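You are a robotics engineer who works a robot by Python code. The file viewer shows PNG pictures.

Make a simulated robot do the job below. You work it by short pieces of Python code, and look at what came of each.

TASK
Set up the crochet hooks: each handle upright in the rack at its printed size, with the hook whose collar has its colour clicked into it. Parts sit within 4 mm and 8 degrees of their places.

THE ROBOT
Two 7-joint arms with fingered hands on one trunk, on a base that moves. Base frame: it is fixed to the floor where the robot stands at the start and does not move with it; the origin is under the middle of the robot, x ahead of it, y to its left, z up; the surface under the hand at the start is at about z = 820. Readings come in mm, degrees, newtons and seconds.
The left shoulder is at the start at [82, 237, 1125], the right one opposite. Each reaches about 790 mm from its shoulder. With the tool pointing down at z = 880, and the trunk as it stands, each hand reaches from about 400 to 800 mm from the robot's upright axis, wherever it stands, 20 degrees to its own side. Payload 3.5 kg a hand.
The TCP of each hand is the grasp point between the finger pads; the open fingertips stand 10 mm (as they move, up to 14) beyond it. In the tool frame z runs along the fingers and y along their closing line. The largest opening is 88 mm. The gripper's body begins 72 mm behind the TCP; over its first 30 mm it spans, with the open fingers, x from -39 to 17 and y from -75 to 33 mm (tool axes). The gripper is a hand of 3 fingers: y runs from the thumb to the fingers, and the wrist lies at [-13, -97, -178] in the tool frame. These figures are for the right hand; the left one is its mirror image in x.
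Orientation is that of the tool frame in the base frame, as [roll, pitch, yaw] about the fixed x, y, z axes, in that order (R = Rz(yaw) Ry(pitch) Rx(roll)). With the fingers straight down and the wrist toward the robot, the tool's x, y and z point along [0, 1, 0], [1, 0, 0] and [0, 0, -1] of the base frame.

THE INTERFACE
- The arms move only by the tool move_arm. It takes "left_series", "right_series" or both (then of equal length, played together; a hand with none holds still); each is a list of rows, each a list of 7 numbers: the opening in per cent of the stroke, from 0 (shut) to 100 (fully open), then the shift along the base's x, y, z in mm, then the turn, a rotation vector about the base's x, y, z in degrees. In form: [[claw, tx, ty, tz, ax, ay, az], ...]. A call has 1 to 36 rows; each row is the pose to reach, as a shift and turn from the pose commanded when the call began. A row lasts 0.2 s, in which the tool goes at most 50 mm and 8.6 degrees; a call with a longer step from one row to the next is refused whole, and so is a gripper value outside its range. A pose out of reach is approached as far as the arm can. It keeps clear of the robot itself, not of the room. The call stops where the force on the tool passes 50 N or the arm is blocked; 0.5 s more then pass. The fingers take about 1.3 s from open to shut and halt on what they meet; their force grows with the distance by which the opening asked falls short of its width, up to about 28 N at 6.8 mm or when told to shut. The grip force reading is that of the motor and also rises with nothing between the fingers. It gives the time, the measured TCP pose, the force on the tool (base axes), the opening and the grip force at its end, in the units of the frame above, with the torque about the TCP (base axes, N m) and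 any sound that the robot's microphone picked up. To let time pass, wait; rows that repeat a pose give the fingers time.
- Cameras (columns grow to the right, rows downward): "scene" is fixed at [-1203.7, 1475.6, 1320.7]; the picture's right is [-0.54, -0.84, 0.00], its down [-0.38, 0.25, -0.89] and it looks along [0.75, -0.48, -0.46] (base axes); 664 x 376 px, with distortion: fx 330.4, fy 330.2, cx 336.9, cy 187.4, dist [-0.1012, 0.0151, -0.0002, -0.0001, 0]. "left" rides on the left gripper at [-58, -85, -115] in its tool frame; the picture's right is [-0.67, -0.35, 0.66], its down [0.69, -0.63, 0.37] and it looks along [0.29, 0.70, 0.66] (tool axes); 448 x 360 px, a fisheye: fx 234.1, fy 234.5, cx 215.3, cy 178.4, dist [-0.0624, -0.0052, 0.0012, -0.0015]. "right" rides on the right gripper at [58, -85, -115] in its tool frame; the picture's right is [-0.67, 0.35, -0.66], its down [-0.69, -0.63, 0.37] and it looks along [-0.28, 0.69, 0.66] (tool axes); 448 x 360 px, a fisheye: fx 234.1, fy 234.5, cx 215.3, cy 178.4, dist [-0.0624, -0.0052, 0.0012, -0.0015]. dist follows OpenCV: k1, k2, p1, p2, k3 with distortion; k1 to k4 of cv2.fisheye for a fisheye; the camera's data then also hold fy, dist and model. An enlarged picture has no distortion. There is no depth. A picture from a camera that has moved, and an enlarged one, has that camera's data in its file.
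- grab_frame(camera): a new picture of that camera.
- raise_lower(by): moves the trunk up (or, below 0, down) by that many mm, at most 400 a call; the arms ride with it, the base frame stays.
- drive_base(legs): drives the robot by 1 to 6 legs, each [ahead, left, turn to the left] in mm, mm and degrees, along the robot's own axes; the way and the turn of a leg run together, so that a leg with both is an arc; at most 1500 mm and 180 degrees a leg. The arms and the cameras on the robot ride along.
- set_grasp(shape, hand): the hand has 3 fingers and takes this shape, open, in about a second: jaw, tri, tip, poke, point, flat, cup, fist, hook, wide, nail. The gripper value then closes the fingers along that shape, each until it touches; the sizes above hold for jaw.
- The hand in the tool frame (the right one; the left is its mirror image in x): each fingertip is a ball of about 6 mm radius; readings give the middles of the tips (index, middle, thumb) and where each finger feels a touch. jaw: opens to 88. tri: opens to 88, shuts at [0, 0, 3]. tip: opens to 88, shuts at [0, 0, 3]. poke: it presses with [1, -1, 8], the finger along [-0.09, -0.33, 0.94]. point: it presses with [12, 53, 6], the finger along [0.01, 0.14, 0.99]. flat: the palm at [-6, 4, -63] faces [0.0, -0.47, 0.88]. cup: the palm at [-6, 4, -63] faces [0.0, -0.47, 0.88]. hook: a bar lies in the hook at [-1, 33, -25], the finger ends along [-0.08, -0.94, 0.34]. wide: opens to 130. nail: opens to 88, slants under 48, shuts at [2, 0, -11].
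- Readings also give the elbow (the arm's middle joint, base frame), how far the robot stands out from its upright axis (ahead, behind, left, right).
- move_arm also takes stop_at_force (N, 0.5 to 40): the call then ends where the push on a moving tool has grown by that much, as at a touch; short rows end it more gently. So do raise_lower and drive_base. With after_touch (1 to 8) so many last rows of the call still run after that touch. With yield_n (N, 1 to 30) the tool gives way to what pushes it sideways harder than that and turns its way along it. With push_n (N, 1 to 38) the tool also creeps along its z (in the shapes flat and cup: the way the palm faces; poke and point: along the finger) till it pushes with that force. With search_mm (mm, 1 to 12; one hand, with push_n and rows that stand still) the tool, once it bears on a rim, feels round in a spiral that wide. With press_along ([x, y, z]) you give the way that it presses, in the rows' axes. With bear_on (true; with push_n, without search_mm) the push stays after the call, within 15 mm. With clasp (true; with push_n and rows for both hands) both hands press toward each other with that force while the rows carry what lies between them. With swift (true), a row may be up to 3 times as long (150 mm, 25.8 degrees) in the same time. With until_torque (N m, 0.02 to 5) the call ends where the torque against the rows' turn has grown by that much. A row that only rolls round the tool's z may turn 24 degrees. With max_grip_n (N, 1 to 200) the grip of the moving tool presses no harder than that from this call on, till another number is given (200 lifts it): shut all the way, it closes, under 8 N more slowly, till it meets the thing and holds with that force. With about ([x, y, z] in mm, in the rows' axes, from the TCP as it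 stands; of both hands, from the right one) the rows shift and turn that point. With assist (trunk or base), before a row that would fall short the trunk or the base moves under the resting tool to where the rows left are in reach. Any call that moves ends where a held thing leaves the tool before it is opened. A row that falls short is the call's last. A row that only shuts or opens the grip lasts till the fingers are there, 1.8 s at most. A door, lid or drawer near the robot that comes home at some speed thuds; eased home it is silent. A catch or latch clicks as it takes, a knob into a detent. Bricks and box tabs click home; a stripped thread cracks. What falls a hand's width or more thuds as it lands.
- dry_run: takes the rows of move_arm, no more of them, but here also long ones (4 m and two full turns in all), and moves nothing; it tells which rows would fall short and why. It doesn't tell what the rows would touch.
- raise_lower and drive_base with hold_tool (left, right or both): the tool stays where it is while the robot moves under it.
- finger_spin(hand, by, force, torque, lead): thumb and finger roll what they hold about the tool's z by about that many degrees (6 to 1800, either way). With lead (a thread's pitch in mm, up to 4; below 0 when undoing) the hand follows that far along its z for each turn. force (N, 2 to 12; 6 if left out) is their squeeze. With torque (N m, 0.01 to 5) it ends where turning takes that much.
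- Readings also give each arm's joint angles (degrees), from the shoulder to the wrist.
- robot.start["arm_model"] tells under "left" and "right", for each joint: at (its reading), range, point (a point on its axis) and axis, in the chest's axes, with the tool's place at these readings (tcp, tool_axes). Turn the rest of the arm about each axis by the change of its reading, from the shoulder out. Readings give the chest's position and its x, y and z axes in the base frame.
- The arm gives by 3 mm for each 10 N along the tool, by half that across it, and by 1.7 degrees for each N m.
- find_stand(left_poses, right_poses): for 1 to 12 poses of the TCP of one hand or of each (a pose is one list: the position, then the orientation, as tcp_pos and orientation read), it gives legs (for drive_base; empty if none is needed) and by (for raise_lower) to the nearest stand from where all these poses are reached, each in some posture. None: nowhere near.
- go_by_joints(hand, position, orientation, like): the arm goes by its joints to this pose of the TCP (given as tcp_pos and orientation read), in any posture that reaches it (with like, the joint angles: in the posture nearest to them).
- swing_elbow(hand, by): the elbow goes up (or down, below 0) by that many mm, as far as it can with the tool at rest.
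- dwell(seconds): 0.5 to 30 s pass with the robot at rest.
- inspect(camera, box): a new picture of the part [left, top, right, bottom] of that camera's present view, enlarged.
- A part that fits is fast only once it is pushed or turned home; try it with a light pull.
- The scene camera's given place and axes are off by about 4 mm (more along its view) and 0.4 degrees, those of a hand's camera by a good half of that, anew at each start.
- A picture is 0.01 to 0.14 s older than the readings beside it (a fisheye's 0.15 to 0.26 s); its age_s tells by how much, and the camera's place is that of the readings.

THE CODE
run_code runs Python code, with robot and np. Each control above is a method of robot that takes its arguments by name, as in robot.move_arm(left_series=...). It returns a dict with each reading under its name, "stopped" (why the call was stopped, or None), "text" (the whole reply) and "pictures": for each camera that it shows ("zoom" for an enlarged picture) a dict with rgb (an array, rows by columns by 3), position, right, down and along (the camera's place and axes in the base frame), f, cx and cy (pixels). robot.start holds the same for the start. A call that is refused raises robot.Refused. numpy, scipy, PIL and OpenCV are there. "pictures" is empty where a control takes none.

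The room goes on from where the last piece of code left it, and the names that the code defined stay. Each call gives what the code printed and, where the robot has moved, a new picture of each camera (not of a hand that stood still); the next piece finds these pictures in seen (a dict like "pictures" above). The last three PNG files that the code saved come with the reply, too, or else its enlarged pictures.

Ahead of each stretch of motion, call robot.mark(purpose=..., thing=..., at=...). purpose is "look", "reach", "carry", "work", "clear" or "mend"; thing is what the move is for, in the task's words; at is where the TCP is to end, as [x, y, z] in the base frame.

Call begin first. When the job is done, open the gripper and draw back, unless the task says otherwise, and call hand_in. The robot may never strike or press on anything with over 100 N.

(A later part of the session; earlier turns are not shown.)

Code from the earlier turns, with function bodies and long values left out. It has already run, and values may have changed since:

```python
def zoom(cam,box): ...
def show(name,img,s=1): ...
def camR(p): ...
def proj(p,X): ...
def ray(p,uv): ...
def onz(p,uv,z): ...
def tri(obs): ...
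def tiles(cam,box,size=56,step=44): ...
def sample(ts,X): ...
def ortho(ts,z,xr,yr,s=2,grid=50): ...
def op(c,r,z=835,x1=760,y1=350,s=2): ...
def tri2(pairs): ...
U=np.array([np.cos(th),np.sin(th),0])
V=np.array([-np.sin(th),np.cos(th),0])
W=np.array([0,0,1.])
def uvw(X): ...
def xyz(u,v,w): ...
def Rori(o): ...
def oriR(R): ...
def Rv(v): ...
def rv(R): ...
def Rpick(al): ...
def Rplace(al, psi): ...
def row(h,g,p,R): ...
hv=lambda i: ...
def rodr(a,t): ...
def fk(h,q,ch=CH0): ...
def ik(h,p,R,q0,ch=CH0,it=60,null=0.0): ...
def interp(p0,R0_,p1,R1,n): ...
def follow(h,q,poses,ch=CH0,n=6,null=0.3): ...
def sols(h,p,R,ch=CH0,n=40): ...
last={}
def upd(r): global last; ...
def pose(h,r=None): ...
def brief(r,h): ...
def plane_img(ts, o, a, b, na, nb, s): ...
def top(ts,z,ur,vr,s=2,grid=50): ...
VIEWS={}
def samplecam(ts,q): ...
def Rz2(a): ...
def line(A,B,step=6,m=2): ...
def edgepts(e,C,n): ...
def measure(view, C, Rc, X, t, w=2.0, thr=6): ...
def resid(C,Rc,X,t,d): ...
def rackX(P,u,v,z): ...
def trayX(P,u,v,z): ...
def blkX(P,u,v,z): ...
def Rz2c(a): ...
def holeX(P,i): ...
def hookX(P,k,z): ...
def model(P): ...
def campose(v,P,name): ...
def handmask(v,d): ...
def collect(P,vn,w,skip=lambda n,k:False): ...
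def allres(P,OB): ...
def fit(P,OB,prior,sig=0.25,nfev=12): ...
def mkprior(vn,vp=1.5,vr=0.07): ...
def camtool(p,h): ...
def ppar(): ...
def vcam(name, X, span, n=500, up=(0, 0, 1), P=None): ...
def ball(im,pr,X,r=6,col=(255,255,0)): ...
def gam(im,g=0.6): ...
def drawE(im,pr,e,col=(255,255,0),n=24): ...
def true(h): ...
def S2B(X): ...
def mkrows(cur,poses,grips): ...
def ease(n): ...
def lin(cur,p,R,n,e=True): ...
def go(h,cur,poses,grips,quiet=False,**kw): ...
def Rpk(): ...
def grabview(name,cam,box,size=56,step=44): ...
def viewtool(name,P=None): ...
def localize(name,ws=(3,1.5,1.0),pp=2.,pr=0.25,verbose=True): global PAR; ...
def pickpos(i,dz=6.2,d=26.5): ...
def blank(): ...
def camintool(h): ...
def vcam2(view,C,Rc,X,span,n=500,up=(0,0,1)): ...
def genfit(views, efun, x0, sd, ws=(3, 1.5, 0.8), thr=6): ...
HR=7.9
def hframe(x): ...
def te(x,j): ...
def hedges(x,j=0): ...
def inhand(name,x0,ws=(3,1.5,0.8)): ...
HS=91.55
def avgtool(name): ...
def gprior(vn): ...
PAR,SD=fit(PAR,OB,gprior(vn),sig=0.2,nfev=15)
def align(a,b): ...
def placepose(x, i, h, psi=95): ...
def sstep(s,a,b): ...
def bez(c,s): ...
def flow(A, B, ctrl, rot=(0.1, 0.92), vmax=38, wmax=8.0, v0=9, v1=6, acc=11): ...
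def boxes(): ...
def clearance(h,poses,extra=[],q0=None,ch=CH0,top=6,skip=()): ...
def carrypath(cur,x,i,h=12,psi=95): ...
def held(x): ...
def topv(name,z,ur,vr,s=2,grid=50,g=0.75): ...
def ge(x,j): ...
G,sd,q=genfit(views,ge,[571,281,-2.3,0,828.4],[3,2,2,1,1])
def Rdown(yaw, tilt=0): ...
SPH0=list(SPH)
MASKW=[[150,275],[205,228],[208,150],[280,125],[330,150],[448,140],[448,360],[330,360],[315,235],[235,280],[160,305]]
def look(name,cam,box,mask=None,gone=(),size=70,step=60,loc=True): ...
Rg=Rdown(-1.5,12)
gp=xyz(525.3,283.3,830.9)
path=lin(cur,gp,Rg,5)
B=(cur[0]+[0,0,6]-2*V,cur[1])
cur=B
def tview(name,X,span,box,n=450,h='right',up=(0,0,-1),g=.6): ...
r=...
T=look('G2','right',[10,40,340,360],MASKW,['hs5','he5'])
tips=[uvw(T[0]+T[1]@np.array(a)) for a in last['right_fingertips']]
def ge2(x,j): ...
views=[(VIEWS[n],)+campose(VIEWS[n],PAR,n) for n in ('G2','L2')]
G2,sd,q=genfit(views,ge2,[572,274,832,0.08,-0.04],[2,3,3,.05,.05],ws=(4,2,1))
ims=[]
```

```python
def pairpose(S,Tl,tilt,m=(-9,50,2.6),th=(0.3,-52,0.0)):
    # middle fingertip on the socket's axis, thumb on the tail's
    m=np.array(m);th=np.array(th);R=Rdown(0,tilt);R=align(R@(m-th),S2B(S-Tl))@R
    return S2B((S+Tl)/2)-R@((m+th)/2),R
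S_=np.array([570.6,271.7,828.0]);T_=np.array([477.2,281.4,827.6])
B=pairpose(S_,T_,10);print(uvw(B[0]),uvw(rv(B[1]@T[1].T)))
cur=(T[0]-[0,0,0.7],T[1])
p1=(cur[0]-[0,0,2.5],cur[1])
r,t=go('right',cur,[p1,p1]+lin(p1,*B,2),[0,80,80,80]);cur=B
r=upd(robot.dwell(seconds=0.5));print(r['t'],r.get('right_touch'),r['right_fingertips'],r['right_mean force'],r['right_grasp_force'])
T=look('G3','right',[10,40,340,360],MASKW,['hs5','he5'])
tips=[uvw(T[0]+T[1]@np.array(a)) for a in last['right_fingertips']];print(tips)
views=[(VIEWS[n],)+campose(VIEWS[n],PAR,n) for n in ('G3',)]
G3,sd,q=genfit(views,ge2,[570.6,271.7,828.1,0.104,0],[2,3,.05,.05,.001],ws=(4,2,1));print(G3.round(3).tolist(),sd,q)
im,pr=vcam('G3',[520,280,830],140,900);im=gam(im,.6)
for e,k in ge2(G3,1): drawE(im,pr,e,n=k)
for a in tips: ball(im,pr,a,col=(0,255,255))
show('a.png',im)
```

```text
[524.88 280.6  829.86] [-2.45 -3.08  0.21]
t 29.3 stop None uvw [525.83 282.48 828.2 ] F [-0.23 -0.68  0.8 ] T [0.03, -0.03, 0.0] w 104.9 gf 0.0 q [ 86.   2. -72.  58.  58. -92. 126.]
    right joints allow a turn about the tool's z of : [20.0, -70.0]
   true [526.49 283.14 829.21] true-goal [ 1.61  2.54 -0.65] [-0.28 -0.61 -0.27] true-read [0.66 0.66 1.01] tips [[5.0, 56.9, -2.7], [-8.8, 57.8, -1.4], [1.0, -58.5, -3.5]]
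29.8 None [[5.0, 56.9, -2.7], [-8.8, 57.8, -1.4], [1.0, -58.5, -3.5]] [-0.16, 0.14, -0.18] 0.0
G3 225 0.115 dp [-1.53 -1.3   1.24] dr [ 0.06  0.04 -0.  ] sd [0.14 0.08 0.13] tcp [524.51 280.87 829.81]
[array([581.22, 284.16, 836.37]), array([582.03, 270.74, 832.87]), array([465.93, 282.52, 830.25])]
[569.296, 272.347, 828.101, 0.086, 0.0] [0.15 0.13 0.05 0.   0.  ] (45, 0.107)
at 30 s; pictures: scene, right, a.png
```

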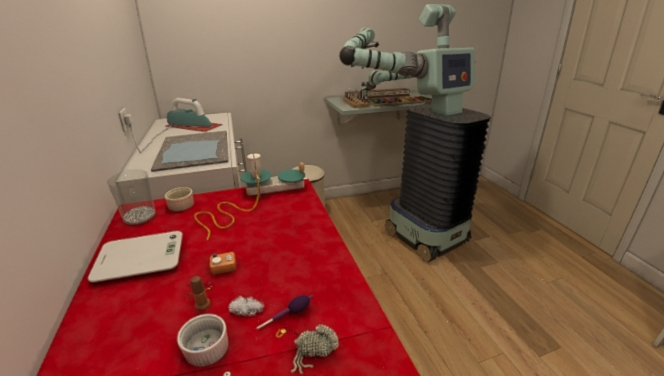

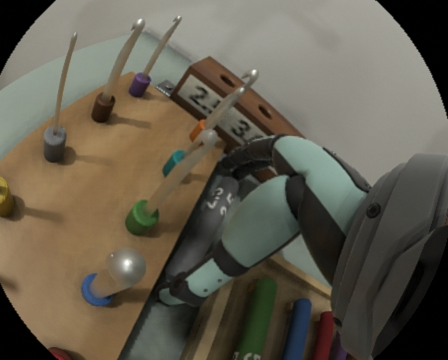

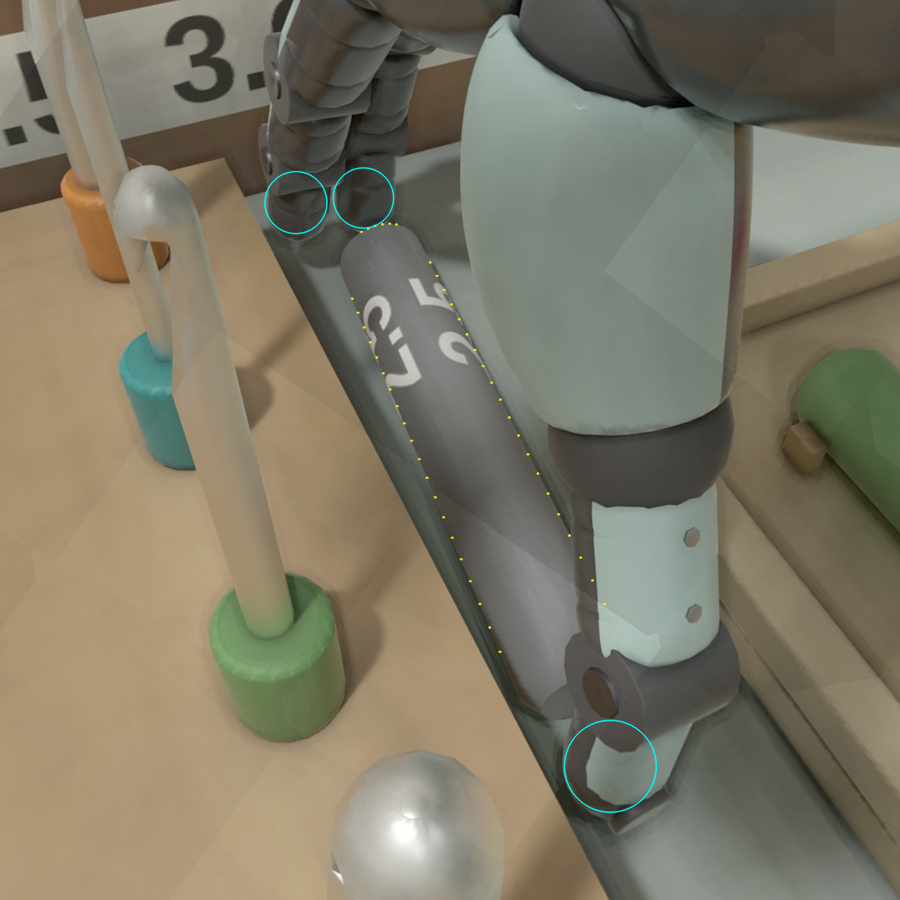

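```python
B=pairpose(np.array([569.3,272.3,828.3]),np.array([475.6,280.4,828.0]),10);print(uvw(B[0]-T[0]),uvw(rv(B[1]@T[1].T)))
r,t=go('right',T,[B,B],[80,0],max_grip_n=6);cur=B
r=upd(robot.dwell(seconds=0.5));print(r['t'],r.get('right_touch'),r['right_fingertips'],r['right_mean force'],r['right_grasp_force'])
B=(cur[0]+[0,0,10]-2*V,cur[1])
r,t=go('right',cur,lin(cur,*B,2),0);cur=B
ims=[]
for k in range(2):
    r=upd(robot.dwell(seconds=0.5 if k==0 else 1.5));print(r['t'],r.get('right_touch'),r['right_fingertips'],r['right_mean force'],r['right_grasp_force'])
    ims.append(tview('tmp%d'%k,[0,-5,3],125,[140,150,270,310],n=600)[0])
show('a.png',np.hstack(ims));show('b.png',np.abs(ims[0].astype(int)-ims[1]).clip(0,60)*4)
```

```text
[-1.15 -0.46  0.4 ] [0.28 0.59 1.17]
t 31.2 stop None uvw [524.76 281.06 828.5 ] F [-0.14 -0.66  0.7 ] T [0.03, -0.03, -0.01] w 90.1 gf 0.1 q [ 85.   3. -72.  60.  58. -91. 125.]
    right joints allow a turn about the tool's z of : [30.0, -60.0]
   true [525.07 282.86 829.33] true-goal [ 1.71  2.44 -0.89] [ 0.14 -0.04  0.05] true-read [0.32 1.8  0.83] tips [[4.6, 40.7, 2.9], [-9.4, 50.9, 3.0], [0.7, -55.0, -2.4]]
31.7 None [[5.0, 32.5, 3.1], [-9.3, 51.9, 3.5], [-0.5, -56.0, -1.7]] [0.0, -0.15, -0.31] 0.1
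t 32.6 stop None uvw [525.3  279.76 839.2 ] F [-0.49  0.29 -0.5 ] T [0.01, 0.0, -0.01] w 80.5 gf 0.1 q [ 86.   4. -71.  62.  59. -93. 126.]
    right joints allow a turn about the tool's z of : [30.0, -70.0]
   true [524.85 279.47 839.04] true-goal [ 1.48  1.05 -1.18] [ 0.13 -0.04 -0.03] true-read [-0.46 -0.29 -0.16] tips [[4.6, 20.0, 3.4], [-9.3, 51.9, 3.5], [-0.5, -56.0, -1.7]]
33.1 None [[4.6, 11.9, 2.4], [-9.3, 51.9, 3.5], [-0.1, -57.0, -1.7]] [-0.51, 0.05, 0.06] 0.1
35.3 [None, [-9.9, 47.9, 9.1], [-0.8, -44.9, 6.0]] [[4.4, -5.8, -0.4], [-9.4, 46.4, 3.1], [0.1, -47.2, 2.6]] [-0.11, 0.26, 3.74] 5.1
at 35 s; pictures: scene, right, a.png, b.png
```

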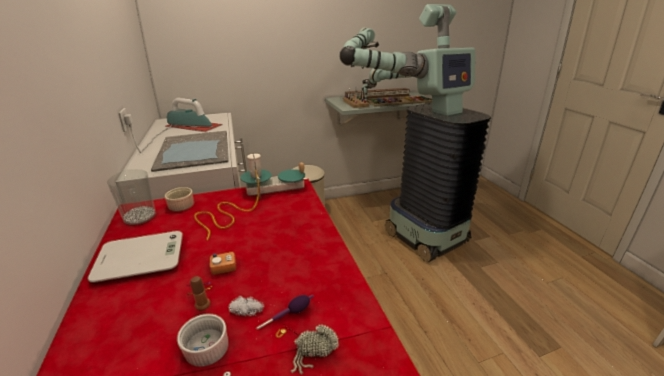

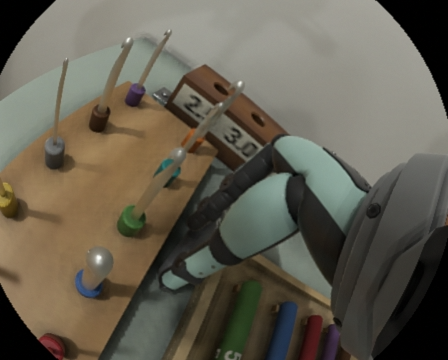

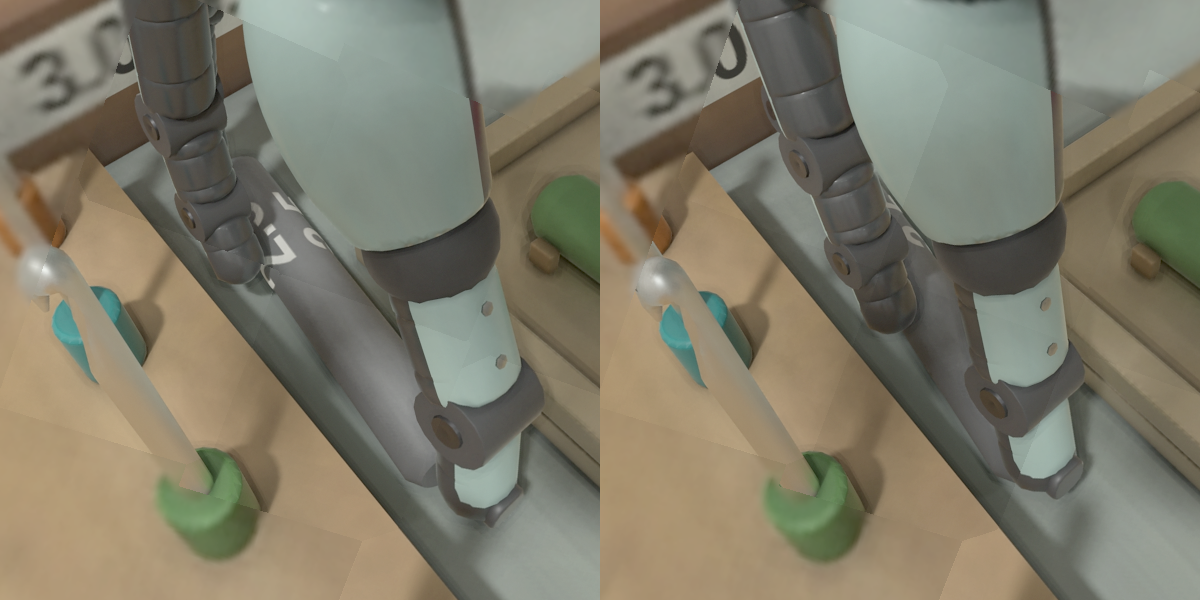

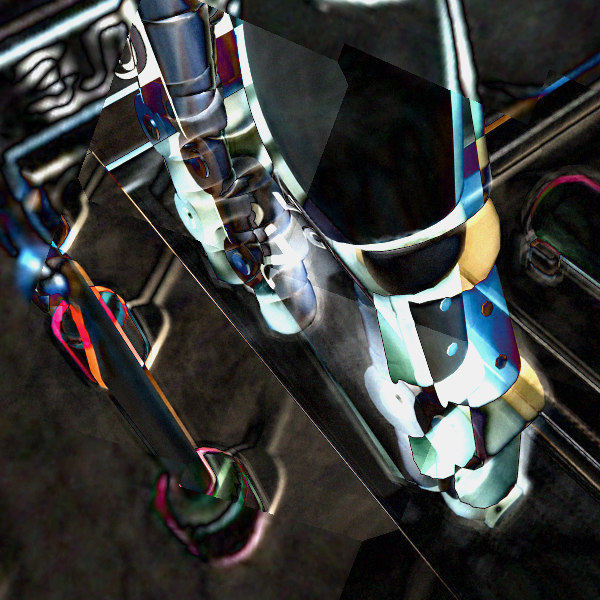

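```python
r,t=go('right',cur,[cur],81)
r=upd(robot.dwell(seconds=0.5));print(r['t'],r.get('right_touch'),r['right_fingertips'],r['right_mean force'],r['right_grasp_force'])
T=look('G4','right',[10,40,340,360],MASKW,['hs5','he5'])
tips=[uvw(T[0]+T[1]@np.array(a)) for a in last['right_fingertips']];print(tips)
views=[(VIEWS[n],)+campose(VIEWS[n],PAR,n) for n in ('G4',)]
G4,sd,q=genfit(views,ge2,[570.6,271.7,828.1,0.09,0],[3,3,.05,.05,.001],ws=(4,2,1));print(G4.round(3).tolist(),sd,q)
im,pr=vcam('G4',[520,280,830],140,900);im=gam(im,.6)
for e,k in ge2(G4,1): drawE(im,pr,e,n=k)
for a in tips: ball(im,pr,a,col=(0,255,255))
show('a.png',im)
```

```text
t 37.8 stop None uvw [525.48 279.08 841.7 ] F [-0.36 -0.2   0.1 ] T [-0.04, 0.0, 0.0] w 116.8 gf 0.1 q [ 86.   4. -71.  62.  60. -94. 126.]
    left_mean force : [-0.02, 0.1, -0.19]
    right_mean force : [0.27, 0.23, 0.63]
    right joints allow a turn about the tool's z of : [30.0, -70.0]
   true [524.6  280.8  842.81] true-goal [1.23 2.39 2.6 ] [ 0.1   0.11 -0.  ] true-read [-0.88  1.72  1.11] tips [[5.4, 57.3, -3.4], [-9.9, 65.2, -6.7], [-0.1, -65.0, -7.3]]
38.4 None [[5.0, 57.5, -2.9], [-10.1, 59.4, -1.0], [1.4, -58.9, -3.7]] [-0.05, 0.0, -0.03] 0.0
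G4 259 0.129 dp [-1.38 -0.44  1.38] dr [-0.    0.03  0.04] sd [0.13 0.08 0.13] tcp [523.78 279.21 843.6 ]
[array([581.07, 283.69, 849.72]), array([583.17, 269.14, 845.33]), array([464.77, 279.91, 845.01])]
[568.522, 273.334, 828.098, 0.089, -0.0] [0.2  0.13 0.05 0.   0.  ] (31, 0.226)
at 38 s; pictures: scene, right, a.png
```

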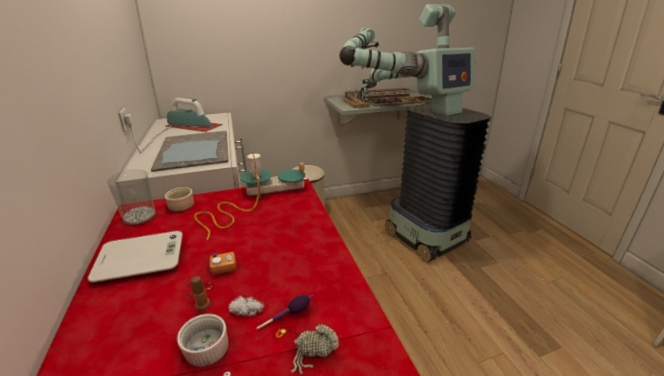

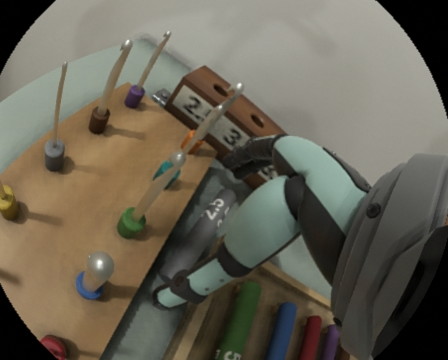

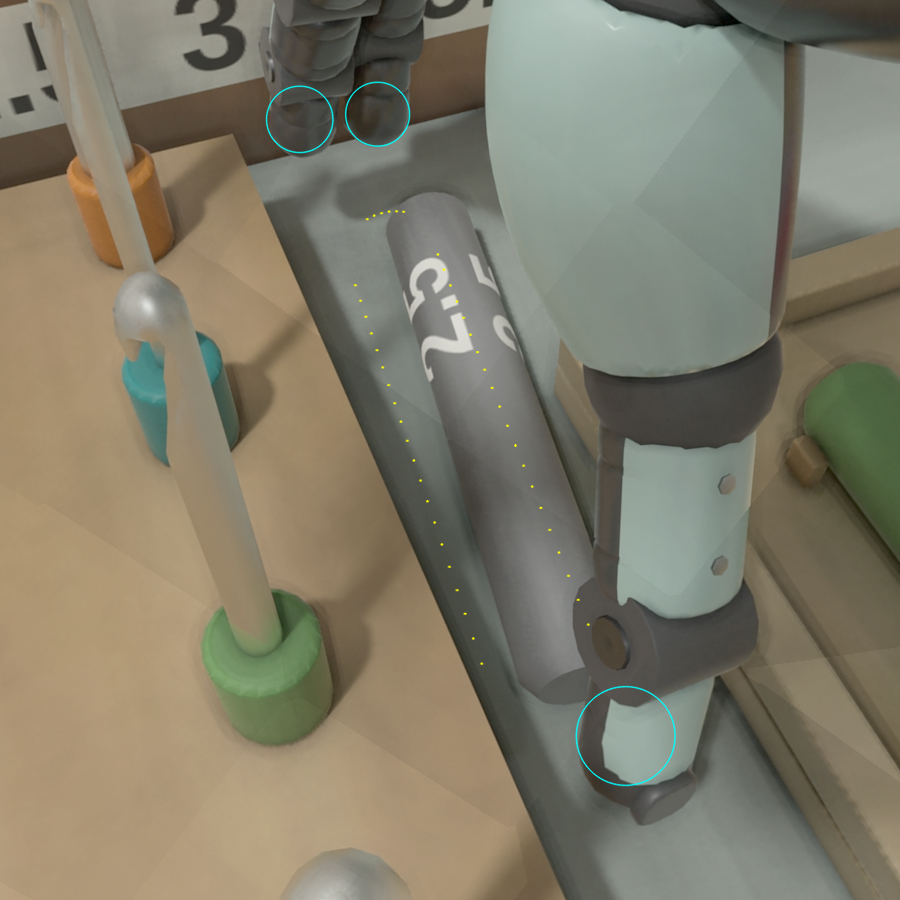

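```python
T=look('G4','right',[10,40,340,360],MASKW,['hs5','he5'])
def ge3(x,j):
    A=np.array(x[:3]);d=np.array([-1,x[3],x[4]]);d/=np.linalg.norm(d);a=np.cross(W,d);a/=np.linalg.norm(a);b=np.cross(d,a);E=[]
    E.append((('l',A+5*d,A+85*d,-HR),24));E.append((('l',A+5*d,A+70*d,HR),20))
    E.append((('c',A,a,b,HR,40,140),10))
    return E
views=[(VIEWS[n],)+campose(VIEWS[n],PAR,n) for n in ('G4',)]
G4,sd,q=genfit(views,ge3,[570.6,264,828.1,0.13,0],[3,3,.05,.05,.001],ws=(4,2,1));print(G4.round(3).tolist(),sd,q,robot.dry_run(right_series=[[81,0,0,0,0,0,0]])['text'])
im,pr=vcam('G4',[520,280,830],140,900);im=gam(im,.6)
for e,k in ge3(G4,1): drawE(im,pr,e,n=k)
show('a.png',im)
```

```text
G4 258 0.125 dp [-1.38 -0.43  1.35] dr [-0.01  0.03  0.04] sd [0.14 0.08 0.14] tcp [523.78 279.21 843.58]
[570.623, 264.692, 828.105, 0.136, 0.0] [0.12 0.08 0.05 0.   0.  ] (53, 0.068) every row is in reach
right fingertips at the last pose, as now bent (base frame): [[636.0, 127.0, 846.0], [633.0, 112.0, 842.0], [522.0, 152.0, 841.0]]
at 38 s; pictures: scene, a.png
```

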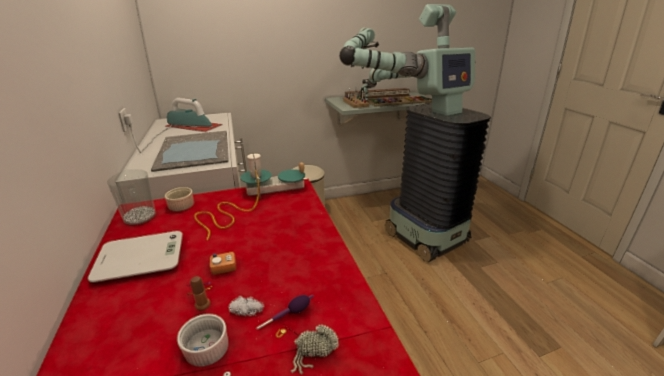

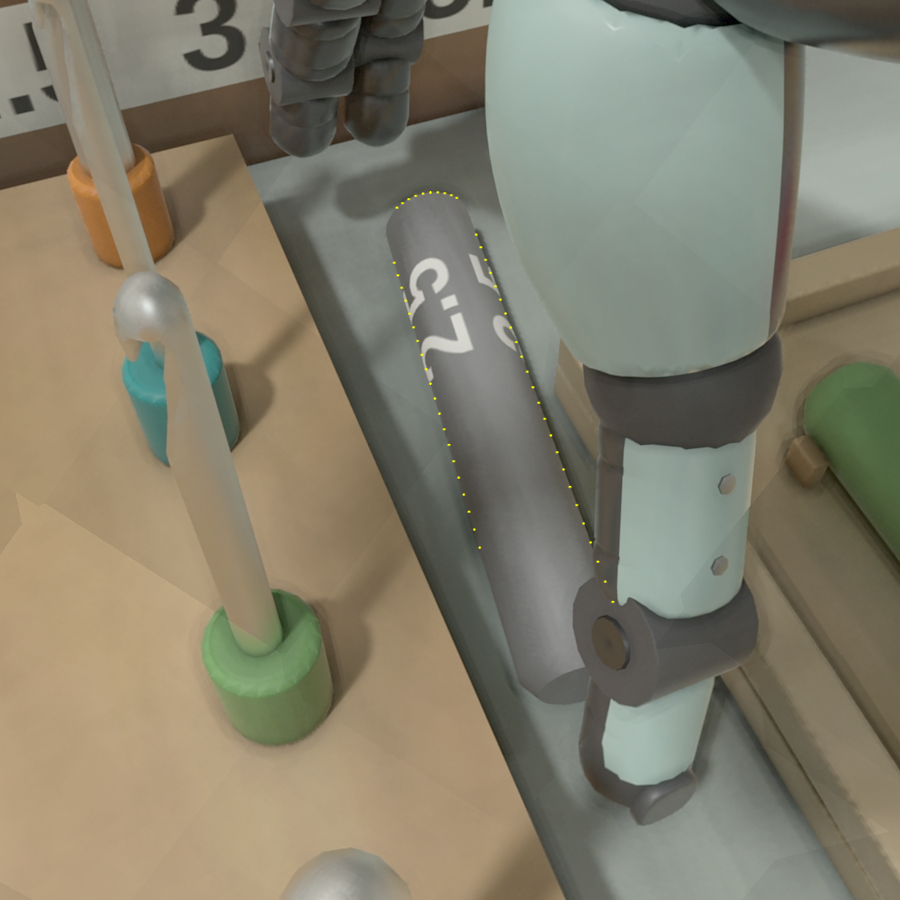

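```python
def gpose(G,tilt=6):
    S=np.array([G[0],G[1],828.4]);d=np.array([-1,G[3],0]);d/=np.linalg.norm(d)
    return pairpose(S,S+94*d-[0,0,0.2],tilt,m=(-2.1,51,2.0),th=(0.3,-52,-0.2))
B=gpose(G4);print(uvw(B[0]))
cur=(T[0]-[0,0,1.5],T[1])
r,t=go('right',cur,lin(cur,*B,3),80);cur=B
r=upd(robot.dwell(seconds=0.5));print(r['t'],r.get('right_touch'),r['right_fingertips'],r['right_mean force'],r['right_grasp_force'])
T=look('G5','right',[10,40,340,360],MASKW,['hs5','he5'])
tips=[uvw(T[0]+T[1]@np.array(a)) for a in last['right_fingertips']];print(tips)
views=[(VIEWS[n],)+campose(VIEWS[n],PAR,n) for n in ('G5',)]
G5,sd,q=genfit(views,ge3,G4,[3,3,.05,.05,.001],ws=(4,2,1));print(G5.round(3).tolist(),sd,q)
B=gpose(G5);print('to go',uvw(B[0]-T[0]),uvw(rv(B[1]@T[1].T)))
im,pr=vcam('G5',[520,275,830],140,900);im=gam(im,.6)
for e,k in ge3(G5,1): drawE(im,pr,e,n=k)
for a in tips: ball(im,pr,a,col=(0,255,255))
show('a.png',im)
```

```text
[524.61 271.77 829.3 ]
t 39.5 stop None uvw [524.78 272.69 826.4 ] F [ 0.27 -0.65  0.9 ] T [-0.02, -0.01, 0.02] w 103.7 gf 0.1 q [ 86.  -1. -70.  54.  62. -99. 129.]
    right joints allow a turn about the tool's z of : [20.0, -120.0]
   true [526.85 273.45 826.47] true-goal [ 2.24  1.69 -2.83] [-0.02 -0.05 -0.05] true-read [2.07 0.76 0.07] tips [[5.1, 57.0, -2.1], [-9.4, 58.0, -1.1], [0.2, -57.9, -3.5]]
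40.0 None [[5.5, 57.7, -1.6], [-9.4, 58.0, -1.1], [0.2, -57.9, -3.5]] [0.12, -0.87, 0.14] 0.1
G5 279 0.114 dp [-1.56 -1.37  1.65] dr [-0.04  0.13  0.  ] sd [0.14 0.07 0.13] tcp [524.5  271.32 827.99]
[array([582.35, 270.01, 831.58]), array([581.02, 255.3 , 829.55]), array([466.89, 277.77, 830.06])]
[570.604, 264.725, 828.107, 0.137, 0.0] [0.13 0.09 0.05 0.   0.  ] (52, 0.043)
to go [0.1  0.51 1.31] [-0.03 -0.06 -0.02]
at 40 s; pictures: scene, right, a.png
```

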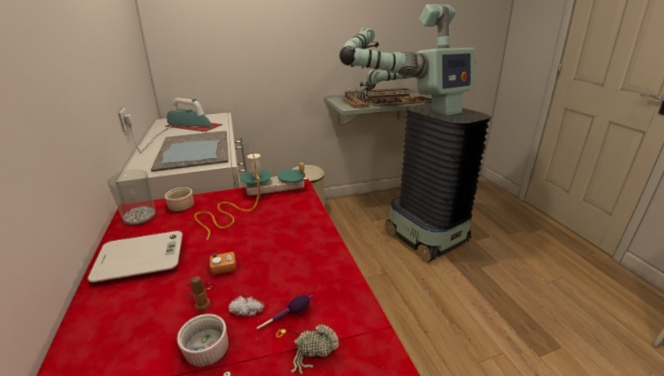

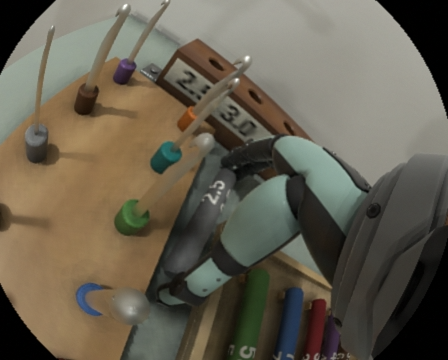

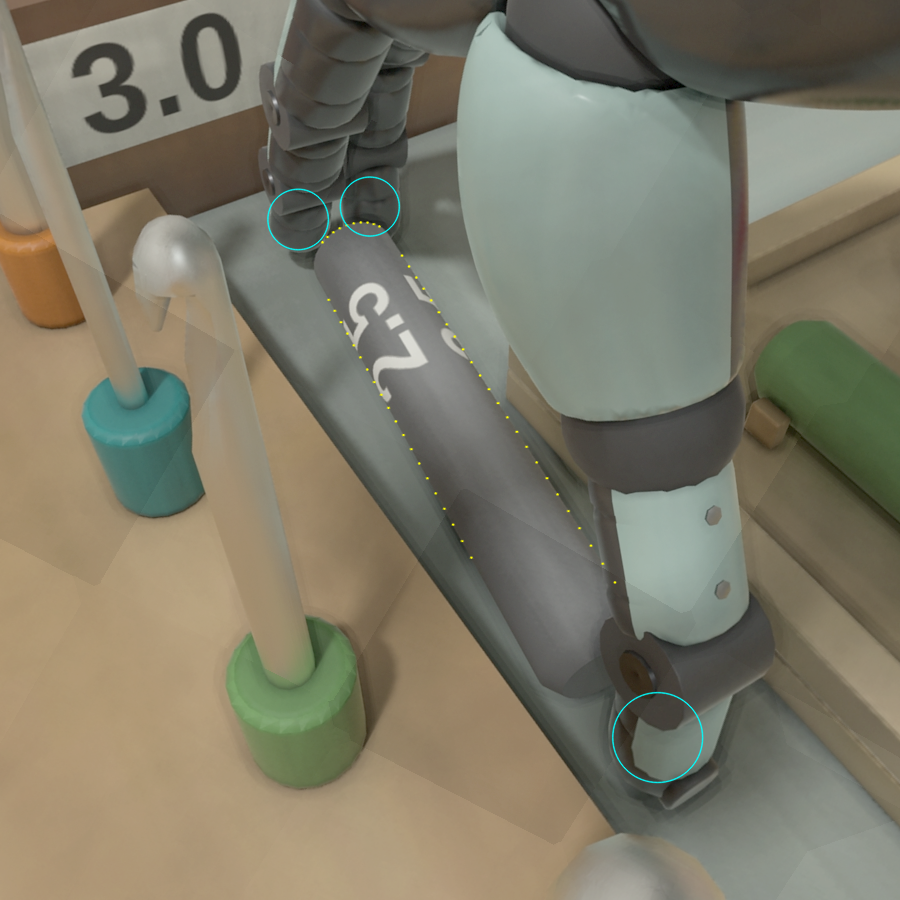

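```python
r,t=go('right',T,[B,B],[80,0],max_grip_n=8);cur=B
r=upd(robot.dwell(seconds=0.5));print(r['t'],r.get('right_touch'),r['right_fingertips'],r['right_mean force'],r['right_grasp_force'])
if r['right_grasp_force']>5 and all(a is not None for a in r.get('right_touch',[None])):
    B=(cur[0]+[0,0,8],cur[1])
    r,t=go('right',cur,lin(cur,*B,2),0,max_grip_n=6);cur=B
    ims=[]
    for k in range(2):
        r=upd(robot.dwell(seconds=0.5 if k==0 else 1.5));print(r['t'],r.get('right_touch'),r['right_fingertips'],r['right_mean force'],r['right_grasp_force'])
        ims.append(tview('tmp%d'%k,[0,-5,3],125,[140,150,270,310],n=600)[0])
    show('a.png',np.hstack(ims));show('b.png',np.abs(ims[0].astype(int)-ims[1]).clip(0,60)*4)
```

```text
t 41.0 stop None uvw [527.64 272.82 828.2 ] F [-0.08  0.7   2.  ] T [-0.06, -0.11, 0.02] w 92.9 gf 7.3 q [ 86.  -1. -70.  54.  62. -99. 129.]
    right_touch : [[1.3, 46.0, -1.1], [-11.6, 51.2, 8.1], [-0.6, -48.6, -7.4]]
    right joints allow a turn about the tool's z of : [20.0, -120.0]
   true [526.92 273.85 829.21] true-goal [ 2.32  2.01 -0.09] [ 0.   -0.3   0.03] true-read [-0.72  1.02  1.01] tips [[4.6, 51.5, 2.3], [-9.0, 49.6, 3.2], [-0.8, -55.7, -0.5]]
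41.5 [None, [-9.5, 50.9, 1.1], [1.1, -43.1, -5.5]] [[5.1, 42.4, 3.0], [-10.4, 53.1, 2.2], [0.6, -50.2, 1.6]] [-0.6, 0.3, 3.06] 8.0
at 41 s; pictures: scene, right
```

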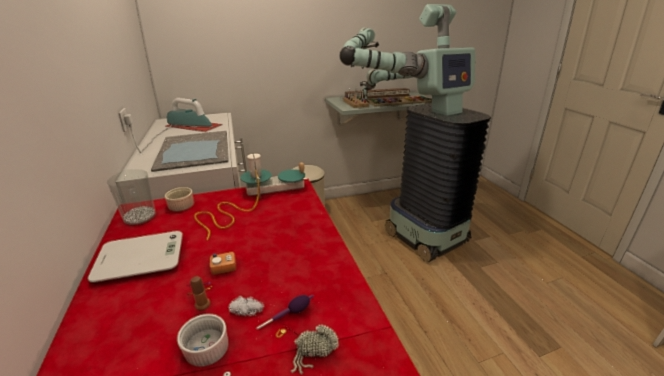

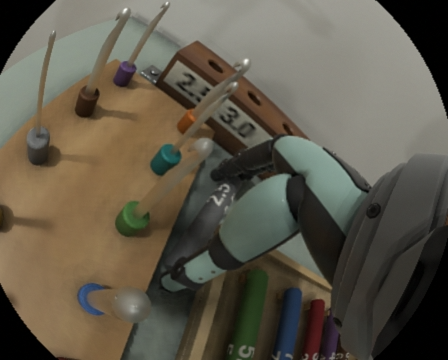

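```python
B=(cur[0]+[0,0,9],cur[1])
r,t=go('right',cur,lin(cur,*B,2),0,max_grip_n=4);cur=B
ims=[]
for k in range(2):
    r=upd(robot.dwell(seconds=0.5 if k==0 else 1.5));print(r['t'],r.get('right_touch'),r['right_fingertips'],r['right_mean force'],r['right_grasp_force'])
    ims.append(tview('tmp%d'%k,[0,-5,3],125,[140,150,270,310],n=600)[0])
show('a.png',np.hstack(ims));show('b.png',np.abs(ims[0].astype(int)-ims[1]).clip(0,60)*4)
```

```text
t 42.4 stop None uvw [525.   272.65 836.2 ] F [ 0.34 -0.12  0.4 ] T [0.03, -0.01, 0.04] w 81.8 gf 4.3 q [  86.   -1.  -70.   55.   63. -101.  129.]
    right_touch : [[-0.4, 41.0, 1.3], [-8.8, 50.6, 0.5], [0.0, -44.2, -5.4]]
    right joints allow a turn about the tool's z of : [20.0, -120.0]
   true [524.84 274.53 836.48] true-goal [ 0.24  2.7  -1.82] [ 0.1  -0.07  0.01] true-read [-0.16  1.89  0.28] tips [[5.1, 42.4, 3.0], [-8.8, 53.1, 3.1], [-1.5, -50.8, 1.8]]
42.9 [None, [-8.8, 49.8, 0.8], [-0.3, -44.7, -4.5]] [[5.1, 42.4, 3.0], [-8.8, 53.1, 3.1], [-1.5, -50.8, 1.8]] [-0.36, 0.02, -0.22] 4.1
44.4 [None, [-8.6, 50.2, 0.3], [0.2, -44.1, -5.4]] [[5.5, 43.6, 4.3], [-8.8, 53.1, 3.1], [-1.5, -50.8, 1.8]] [0.38, -0.04, -0.44] 3.7
at 44 s; pictures: scene, right, a.png, b.png
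```

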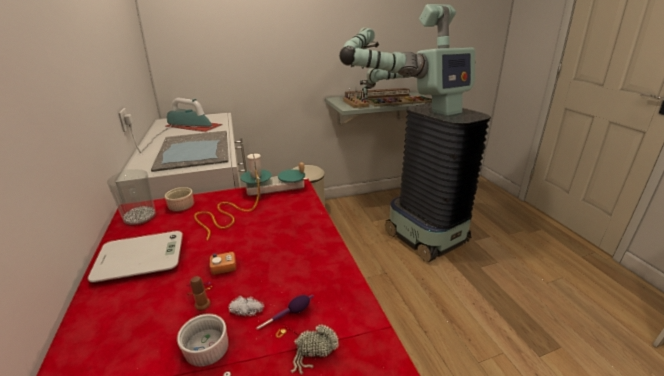

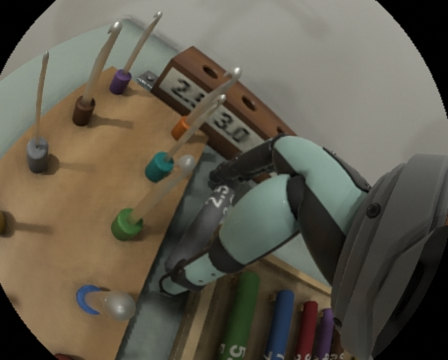

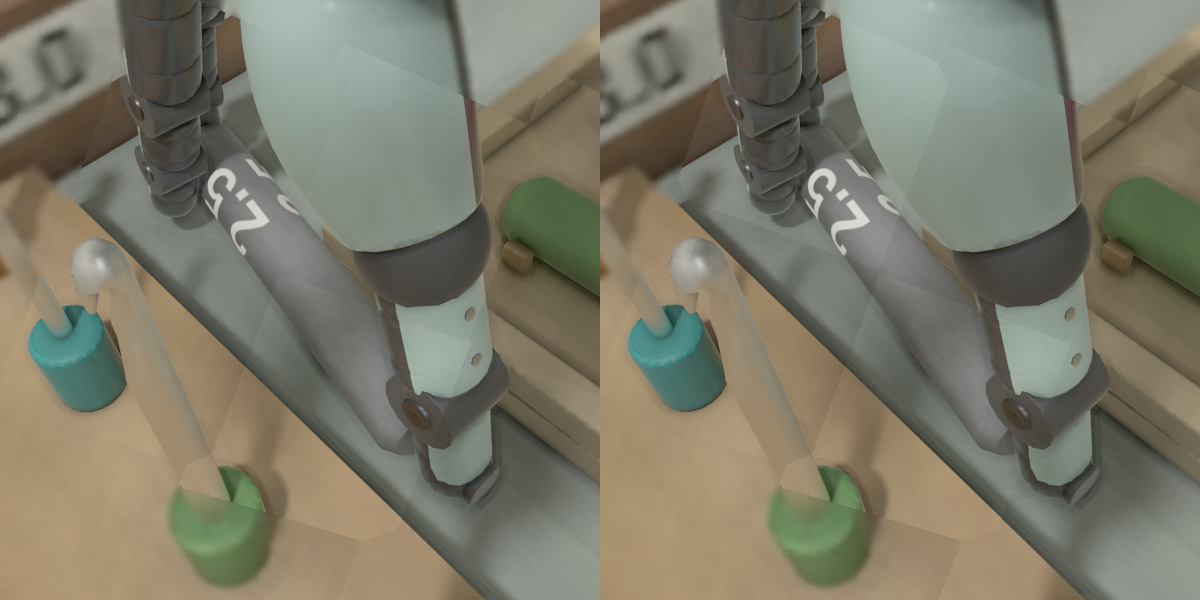

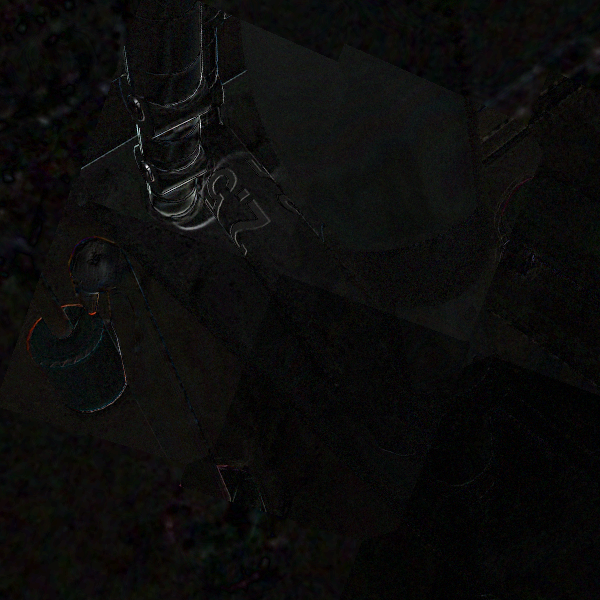

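```python
T=look('G6','right',[10,40,340,360],MASKW,['hs5','he5'])
def ee(x,j=0):
    A=np.array(x[:3]);d=np.array([x[3],-1,x[4]]);d/=np.linalg.norm(d);E=[]
    C=camintool('right')[0];c=C-A-HS*d;c-=d*(c@d);c/=np.linalg.norm(c)
    E.append((('l',A+14*d,A+88*d,-HR),24));E.append((('l',A+25*d,A+68*d,HR),16))
    E.append((('c',A+HS*d,c,np.cross(d,c),HR,-70,0),6))
    return E
C,Rc=camintool('right')
XE,sd,q=genfit([(VIEWS['G6'],C,Rc)],ee,[-8.8,49.5,2.5,0.095,-0.02],[1,1,1,.03,.03]);print(XE.round(3).tolist(),sd,q)
im,pr=vcam2(VIEWS['G6'],C,Rc,[0,-5,3],125,700,up=(0,0,-1));im=gam(im)
for e,k in ee(XE): drawE(im,pr,e,n=k)
show('a.png',im)
def backpose(h,tilt=0,du=0):
    A=XE[:3];d=np.array([XE[3],-1,XE[4]]);d/=np.linalg.norm(d);R=Rdown(178,tilt)
    R=align(R@d,Rv([0,0,PAR['tyaw']])@U)@R
    return S2B(trayX(PAR,PAR['hu0']+du,PAR['hv5'],PAR['hz']+h))-R@A,R
cur=T
B=backpose(16,-3);M=(xyz(490,140,885),Rdown(86,0))
s=np.linspace(0,1,801)
def flow2(A,B,ctrl,Rfun,wtot,**kw):
    ps=flow((A[0],np.eye(3)),(B[0],Rv([0,0,min(wtot,179)])),ctrl,**kw)
    return [(p,Rfun(np.linalg.norm(rv(R))/min(wtot,179))) for p,R in ps]
Rend=Rv([0,0,-178])@B[1];dR=rv(Rend@cur[1].T);print(dR)
path=flow2(cur,B,[cur[0]+[0,0,70]-15*V,xyz(490,150,890),B[0]+[0,0,40]],lambda f:Rv([0,0,178*f])@Rv(dR*f)@cur[1],180,rot=(0.12,0.9),wmax=7.8,v0=6)
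SPH=[((5,44,3),8),((-9,53,3),8),((0,-51,2),8),((5,55,-25),9),((-9,58,-25),9),((0,-50,-25),11),((-2,50,-55),20),((-2,15,-75),22),((2,-45,-55),19)]+SPH0[8:-1]+[((58,-85,-115),20)]
clearance('right',path[1:],top=10);print([uvw(p).round().tolist() for p,R in path])
rows=mkrows(cur,path,[0]*40);print(np.round([r_[4:] for r_ in rows[-4:]]))
print(robot.dry_run(right_series=mkrows(cur,path+[backpose(3,-3)],[0]*40))['text'])
```

```text
G6 294 0.116 dp [-0.68 -1.18  1.49] dr [ 0.03  0.12 -0.03] sd [0.14 0.07 0.12] tcp [524.55 271.97 837.74]
[-8.583, 49.879, 2.654, 0.096, -0.018] [0.32 0.52 0.68 0.01 0.01] (39, 0.065)
[-8.6   2.81 14.41]
26 rows; margin 6 err 0.0; [('s0', 'tray', -1, 25), ('s2', 'tray', -1, 25), ('s1', 'tray', 0, 25), ('s0', 'shelf', 22, 25), ('s2', 'shelf', 23, 25), ('s5', 'tray', 23, 25), ('s1', 'shelf', 23, 25), ('s2', 'block', 24, 0), ('s3', 'tray', 26, 25), ('s4', 'tray', 27, 25)]
[[524.0, 270.0, 846.0], [522.0, 260.0, 862.0], [519.0, 247.0, 872.0], [516.0, 235.0, 878.0], [514.0, 225.0, 882.0], [511.0, 214.0, 884.0], [508.0, 204.0, 886.0], [506.0, 194.0, 888.0], [503.0, 184.0, 889.0], [501.0, 174.0, 889.0], [498.0, 164.0, 890.0], [496.0, 153.0, 890.0], [493.0, 143.0, 890.0], [491.0, 133.0, 890.0], [488.0, 123.0, 889.0], [486.0, 113.0, 889.0], [484.0, 103.0, 888.0], [481.0, 93.0, 887.0], [479.0, 83.0, 886.0], [477.0, 72.0, 885.0], [474.0, 62.0, 883.0], [472.0, 51.0, 881.0], [470.0, 41.0, 878.0], [468.0, 30.0, 875.0], [465.0, 19.0, 869.0], [464.0, 10.0, 860.0], [463.0, 8.0, 854.0]]
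[[   5.   12. -178.]
 [   5.   12. -169.]
 [   4.   13. -167.]
 [   4.   13. -167.]]
right hand would fall short: row 24, 25, 26, 27, 28 (row 24: the arm would meet the robot's body; short by 5.0 mm and 156.0 degrees; another posture of the arm reaches the last pose; with assist the robot looks for a place from which the rows are in reach)
right fingertips at the last pose, as now bent (base frame): [[409.0, -108.0, 836.0], [401.0, -92.0, 838.0], [503.0, -116.0, 838.0]]
at 44 s; pictures: scene, a.png
```

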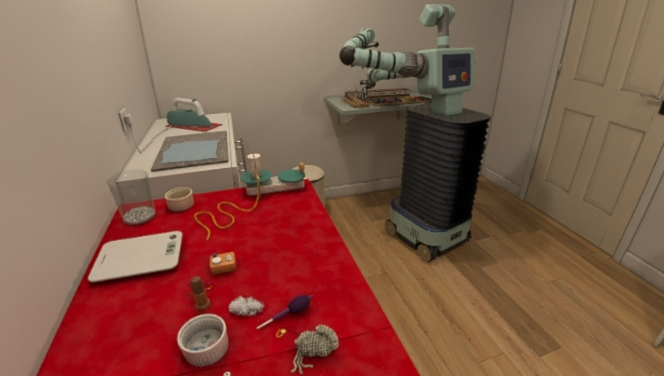

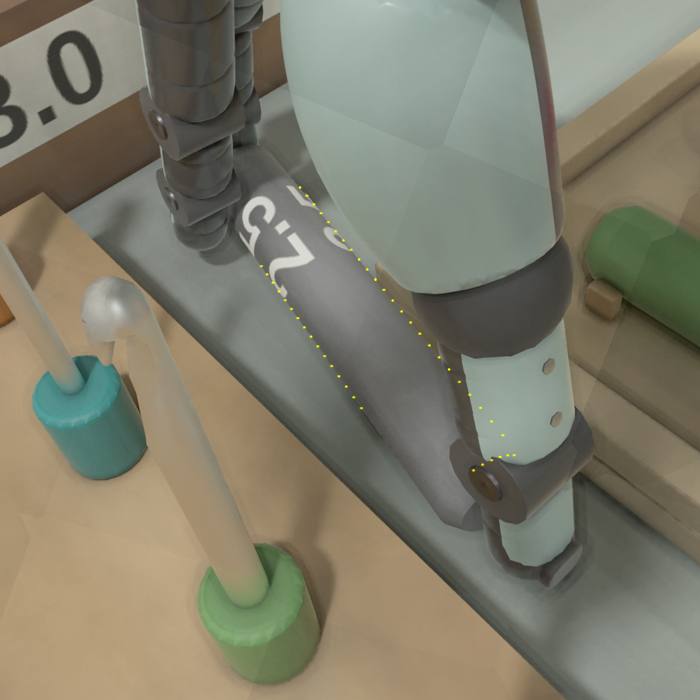

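```python
def mkrows(cur,poses,grips):
    out=[];prev=np.zeros(3)
    for (p,R),g in zip(poses,grips):
        w=rv(R@cur[1].T);n=np.linalg.norm(w)
        if n>90:
            w2=w*(n-360)/n
            if np.linalg.norm(w2-prev)<np.linalg.norm(w-prev): w=w2
        prev=w;out.append([float(g)]+[float(a) for a in (p-cur[0])]+[float(a) for a in w])
    return out
for tilt in (3,-3,-10,-18):
    B=backpose(18,tilt);dR=rv(Rv([0,0,-178])@B[1]@cur[1].T)
    path=flow2(cur,B,[cur[0]+[0,0,70]-15*V,xyz(490,150,890),B[0]+[0,0,40]],lambda f:Rv([0,0,178*f])@Rv(dR*f)@cur[1],180,rot=(0.12,0.9),wmax=7.3,v0=6)
    print(tilt,len(path),robot.dry_run(right_series=mkrows(cur,path+[backpose(3,tilt)],[0]*40))['text'])
```

```text
3 29 every row is in reach
right fingertips at the last pose, as now bent (base frame): [[409.0, -108.0, 837.0], [401.0, -92.0, 838.0], [502.0, -116.0, 838.0]]
-3 29 every row is in reach
right fingertips at the last pose, as now bent (base frame): [[409.0, -108.0, 836.0], [401.0, -92.0, 838.0], [503.0, -116.0, 838.0]]
-10 29 every row is in reach
right fingertips at the last pose, as now bent (base frame): [[409.0, -107.0, 835.0], [401.0, -92.0, 838.0], [502.0, -116.0, 838.0]]
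-18 29 every row is in reach
right fingertips at the last pose, as now bent (base frame): [[409.0, -107.0, 833.0], [401.0, -92.0, 838.0], [503.0, -116.0, 838.0]]
at 44 s; pictures: scene
```

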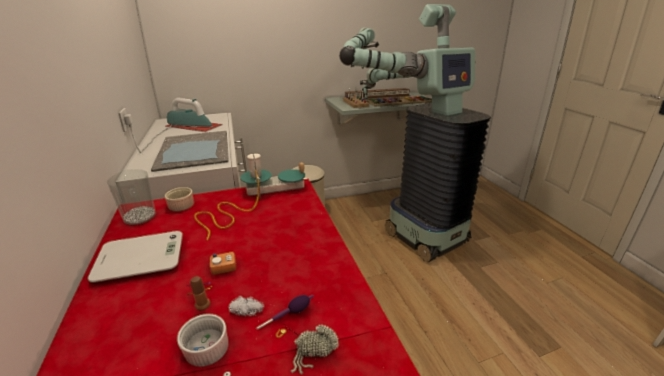

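```python
tilt=3;B=backpose(18,tilt);dR=rv(Rv([0,0,-178])@B[1]@cur[1].T)
path=flow2(cur,B,[cur[0]+[0,0,70]-15*V,xyz(490,150,890),B[0]+[0,0,40]],lambda f:Rv([0,0,178*f])@Rv(dR*f)@cur[1],180,rot=(0.12,0.9),wmax=7.3,v0=6)
robot.mark(purpose='mend',thing='fallen grey 2.5 handle',at=list(map(float,backpose(2,tilt)[0])))
r,t=go('right',cur,path,0);cur=path[-1]
r=upd(robot.dwell(seconds=0.5));print(r['t'],r.get('right_touch'),r['right_fingertips'],r['right_mean force'],r['right_grasp_force'])
T=look('G7','right',[10,40,340,360],MASKW,['hs5','he','r','lz','hole','b','col'])
print('true-goal',uvw(T[0]-cur[0]),uvw(rv(T[1]@cur[1].T)))
XE2,sd,q=genfit([(VIEWS['G7'],C,Rc)],ee,XE,[1,1,1,.03,.03]);print(XE2.round(3).tolist(),sd,q)
im,pr=vcam('G7',[459,12,845],150,900);im=gam(im,.6)
E=model(PAR)
for k in E:
    if k[:2] in('hs','tf','tb'): drawE(im,pr,E[k][0],n=E[k][1])
show('a.png',im)
```

```text
t 50.5 stop None uvw [466.75   9.56 854.6 ] F [0.99 0.16 0.2 ] T [-0.01, 0.03, -0.02] w 81.8 gf 4.1 q [  77.   36.  -64.   76.  160. -136.  -60.]
    right_touch : [None, [-9.0, 49.5, 1.9], [-0.5, -44.7, -4.7]]
    right joints allow a turn about the tool's z of : [200.0, -10.0]
   true [467.25   9.82 855.28] true-goal [ 3.94  1.22 -0.77] [ 0.15  0.41 -0.16] true-read [0.5  0.27 0.68] tips [[5.3, 44.8, 4.2], [-9.2, 52.4, 2.9], [-1.5, -50.8, 1.8]]
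51.0 [None, [-9.3, 50.2, 1.2], [-0.5, -45.2, -5.7]] [[5.3, 44.8, 4.2], [-9.2, 52.4, 2.9], [-1.5, -50.8, 1.8]] [0.1, 0.25, -0.33] 4.2
G7 257 0.071 dp [-2.4   0.06  0.75] dr [ 0.01 -0.09  0.05] sd [0.12 0.11 0.11] tcp [464.75   9.22 855.75]
true-goal [ 1.44  0.62 -0.3 ] [ 0.2   0.38 -0.17]
[-8.723, 50.108, 3.123, 0.097, -0.019] [0.3  0.51 0.68 0.01 0.01] (38, 0.028)
at 51 s; pictures: scene, right, a.png
```

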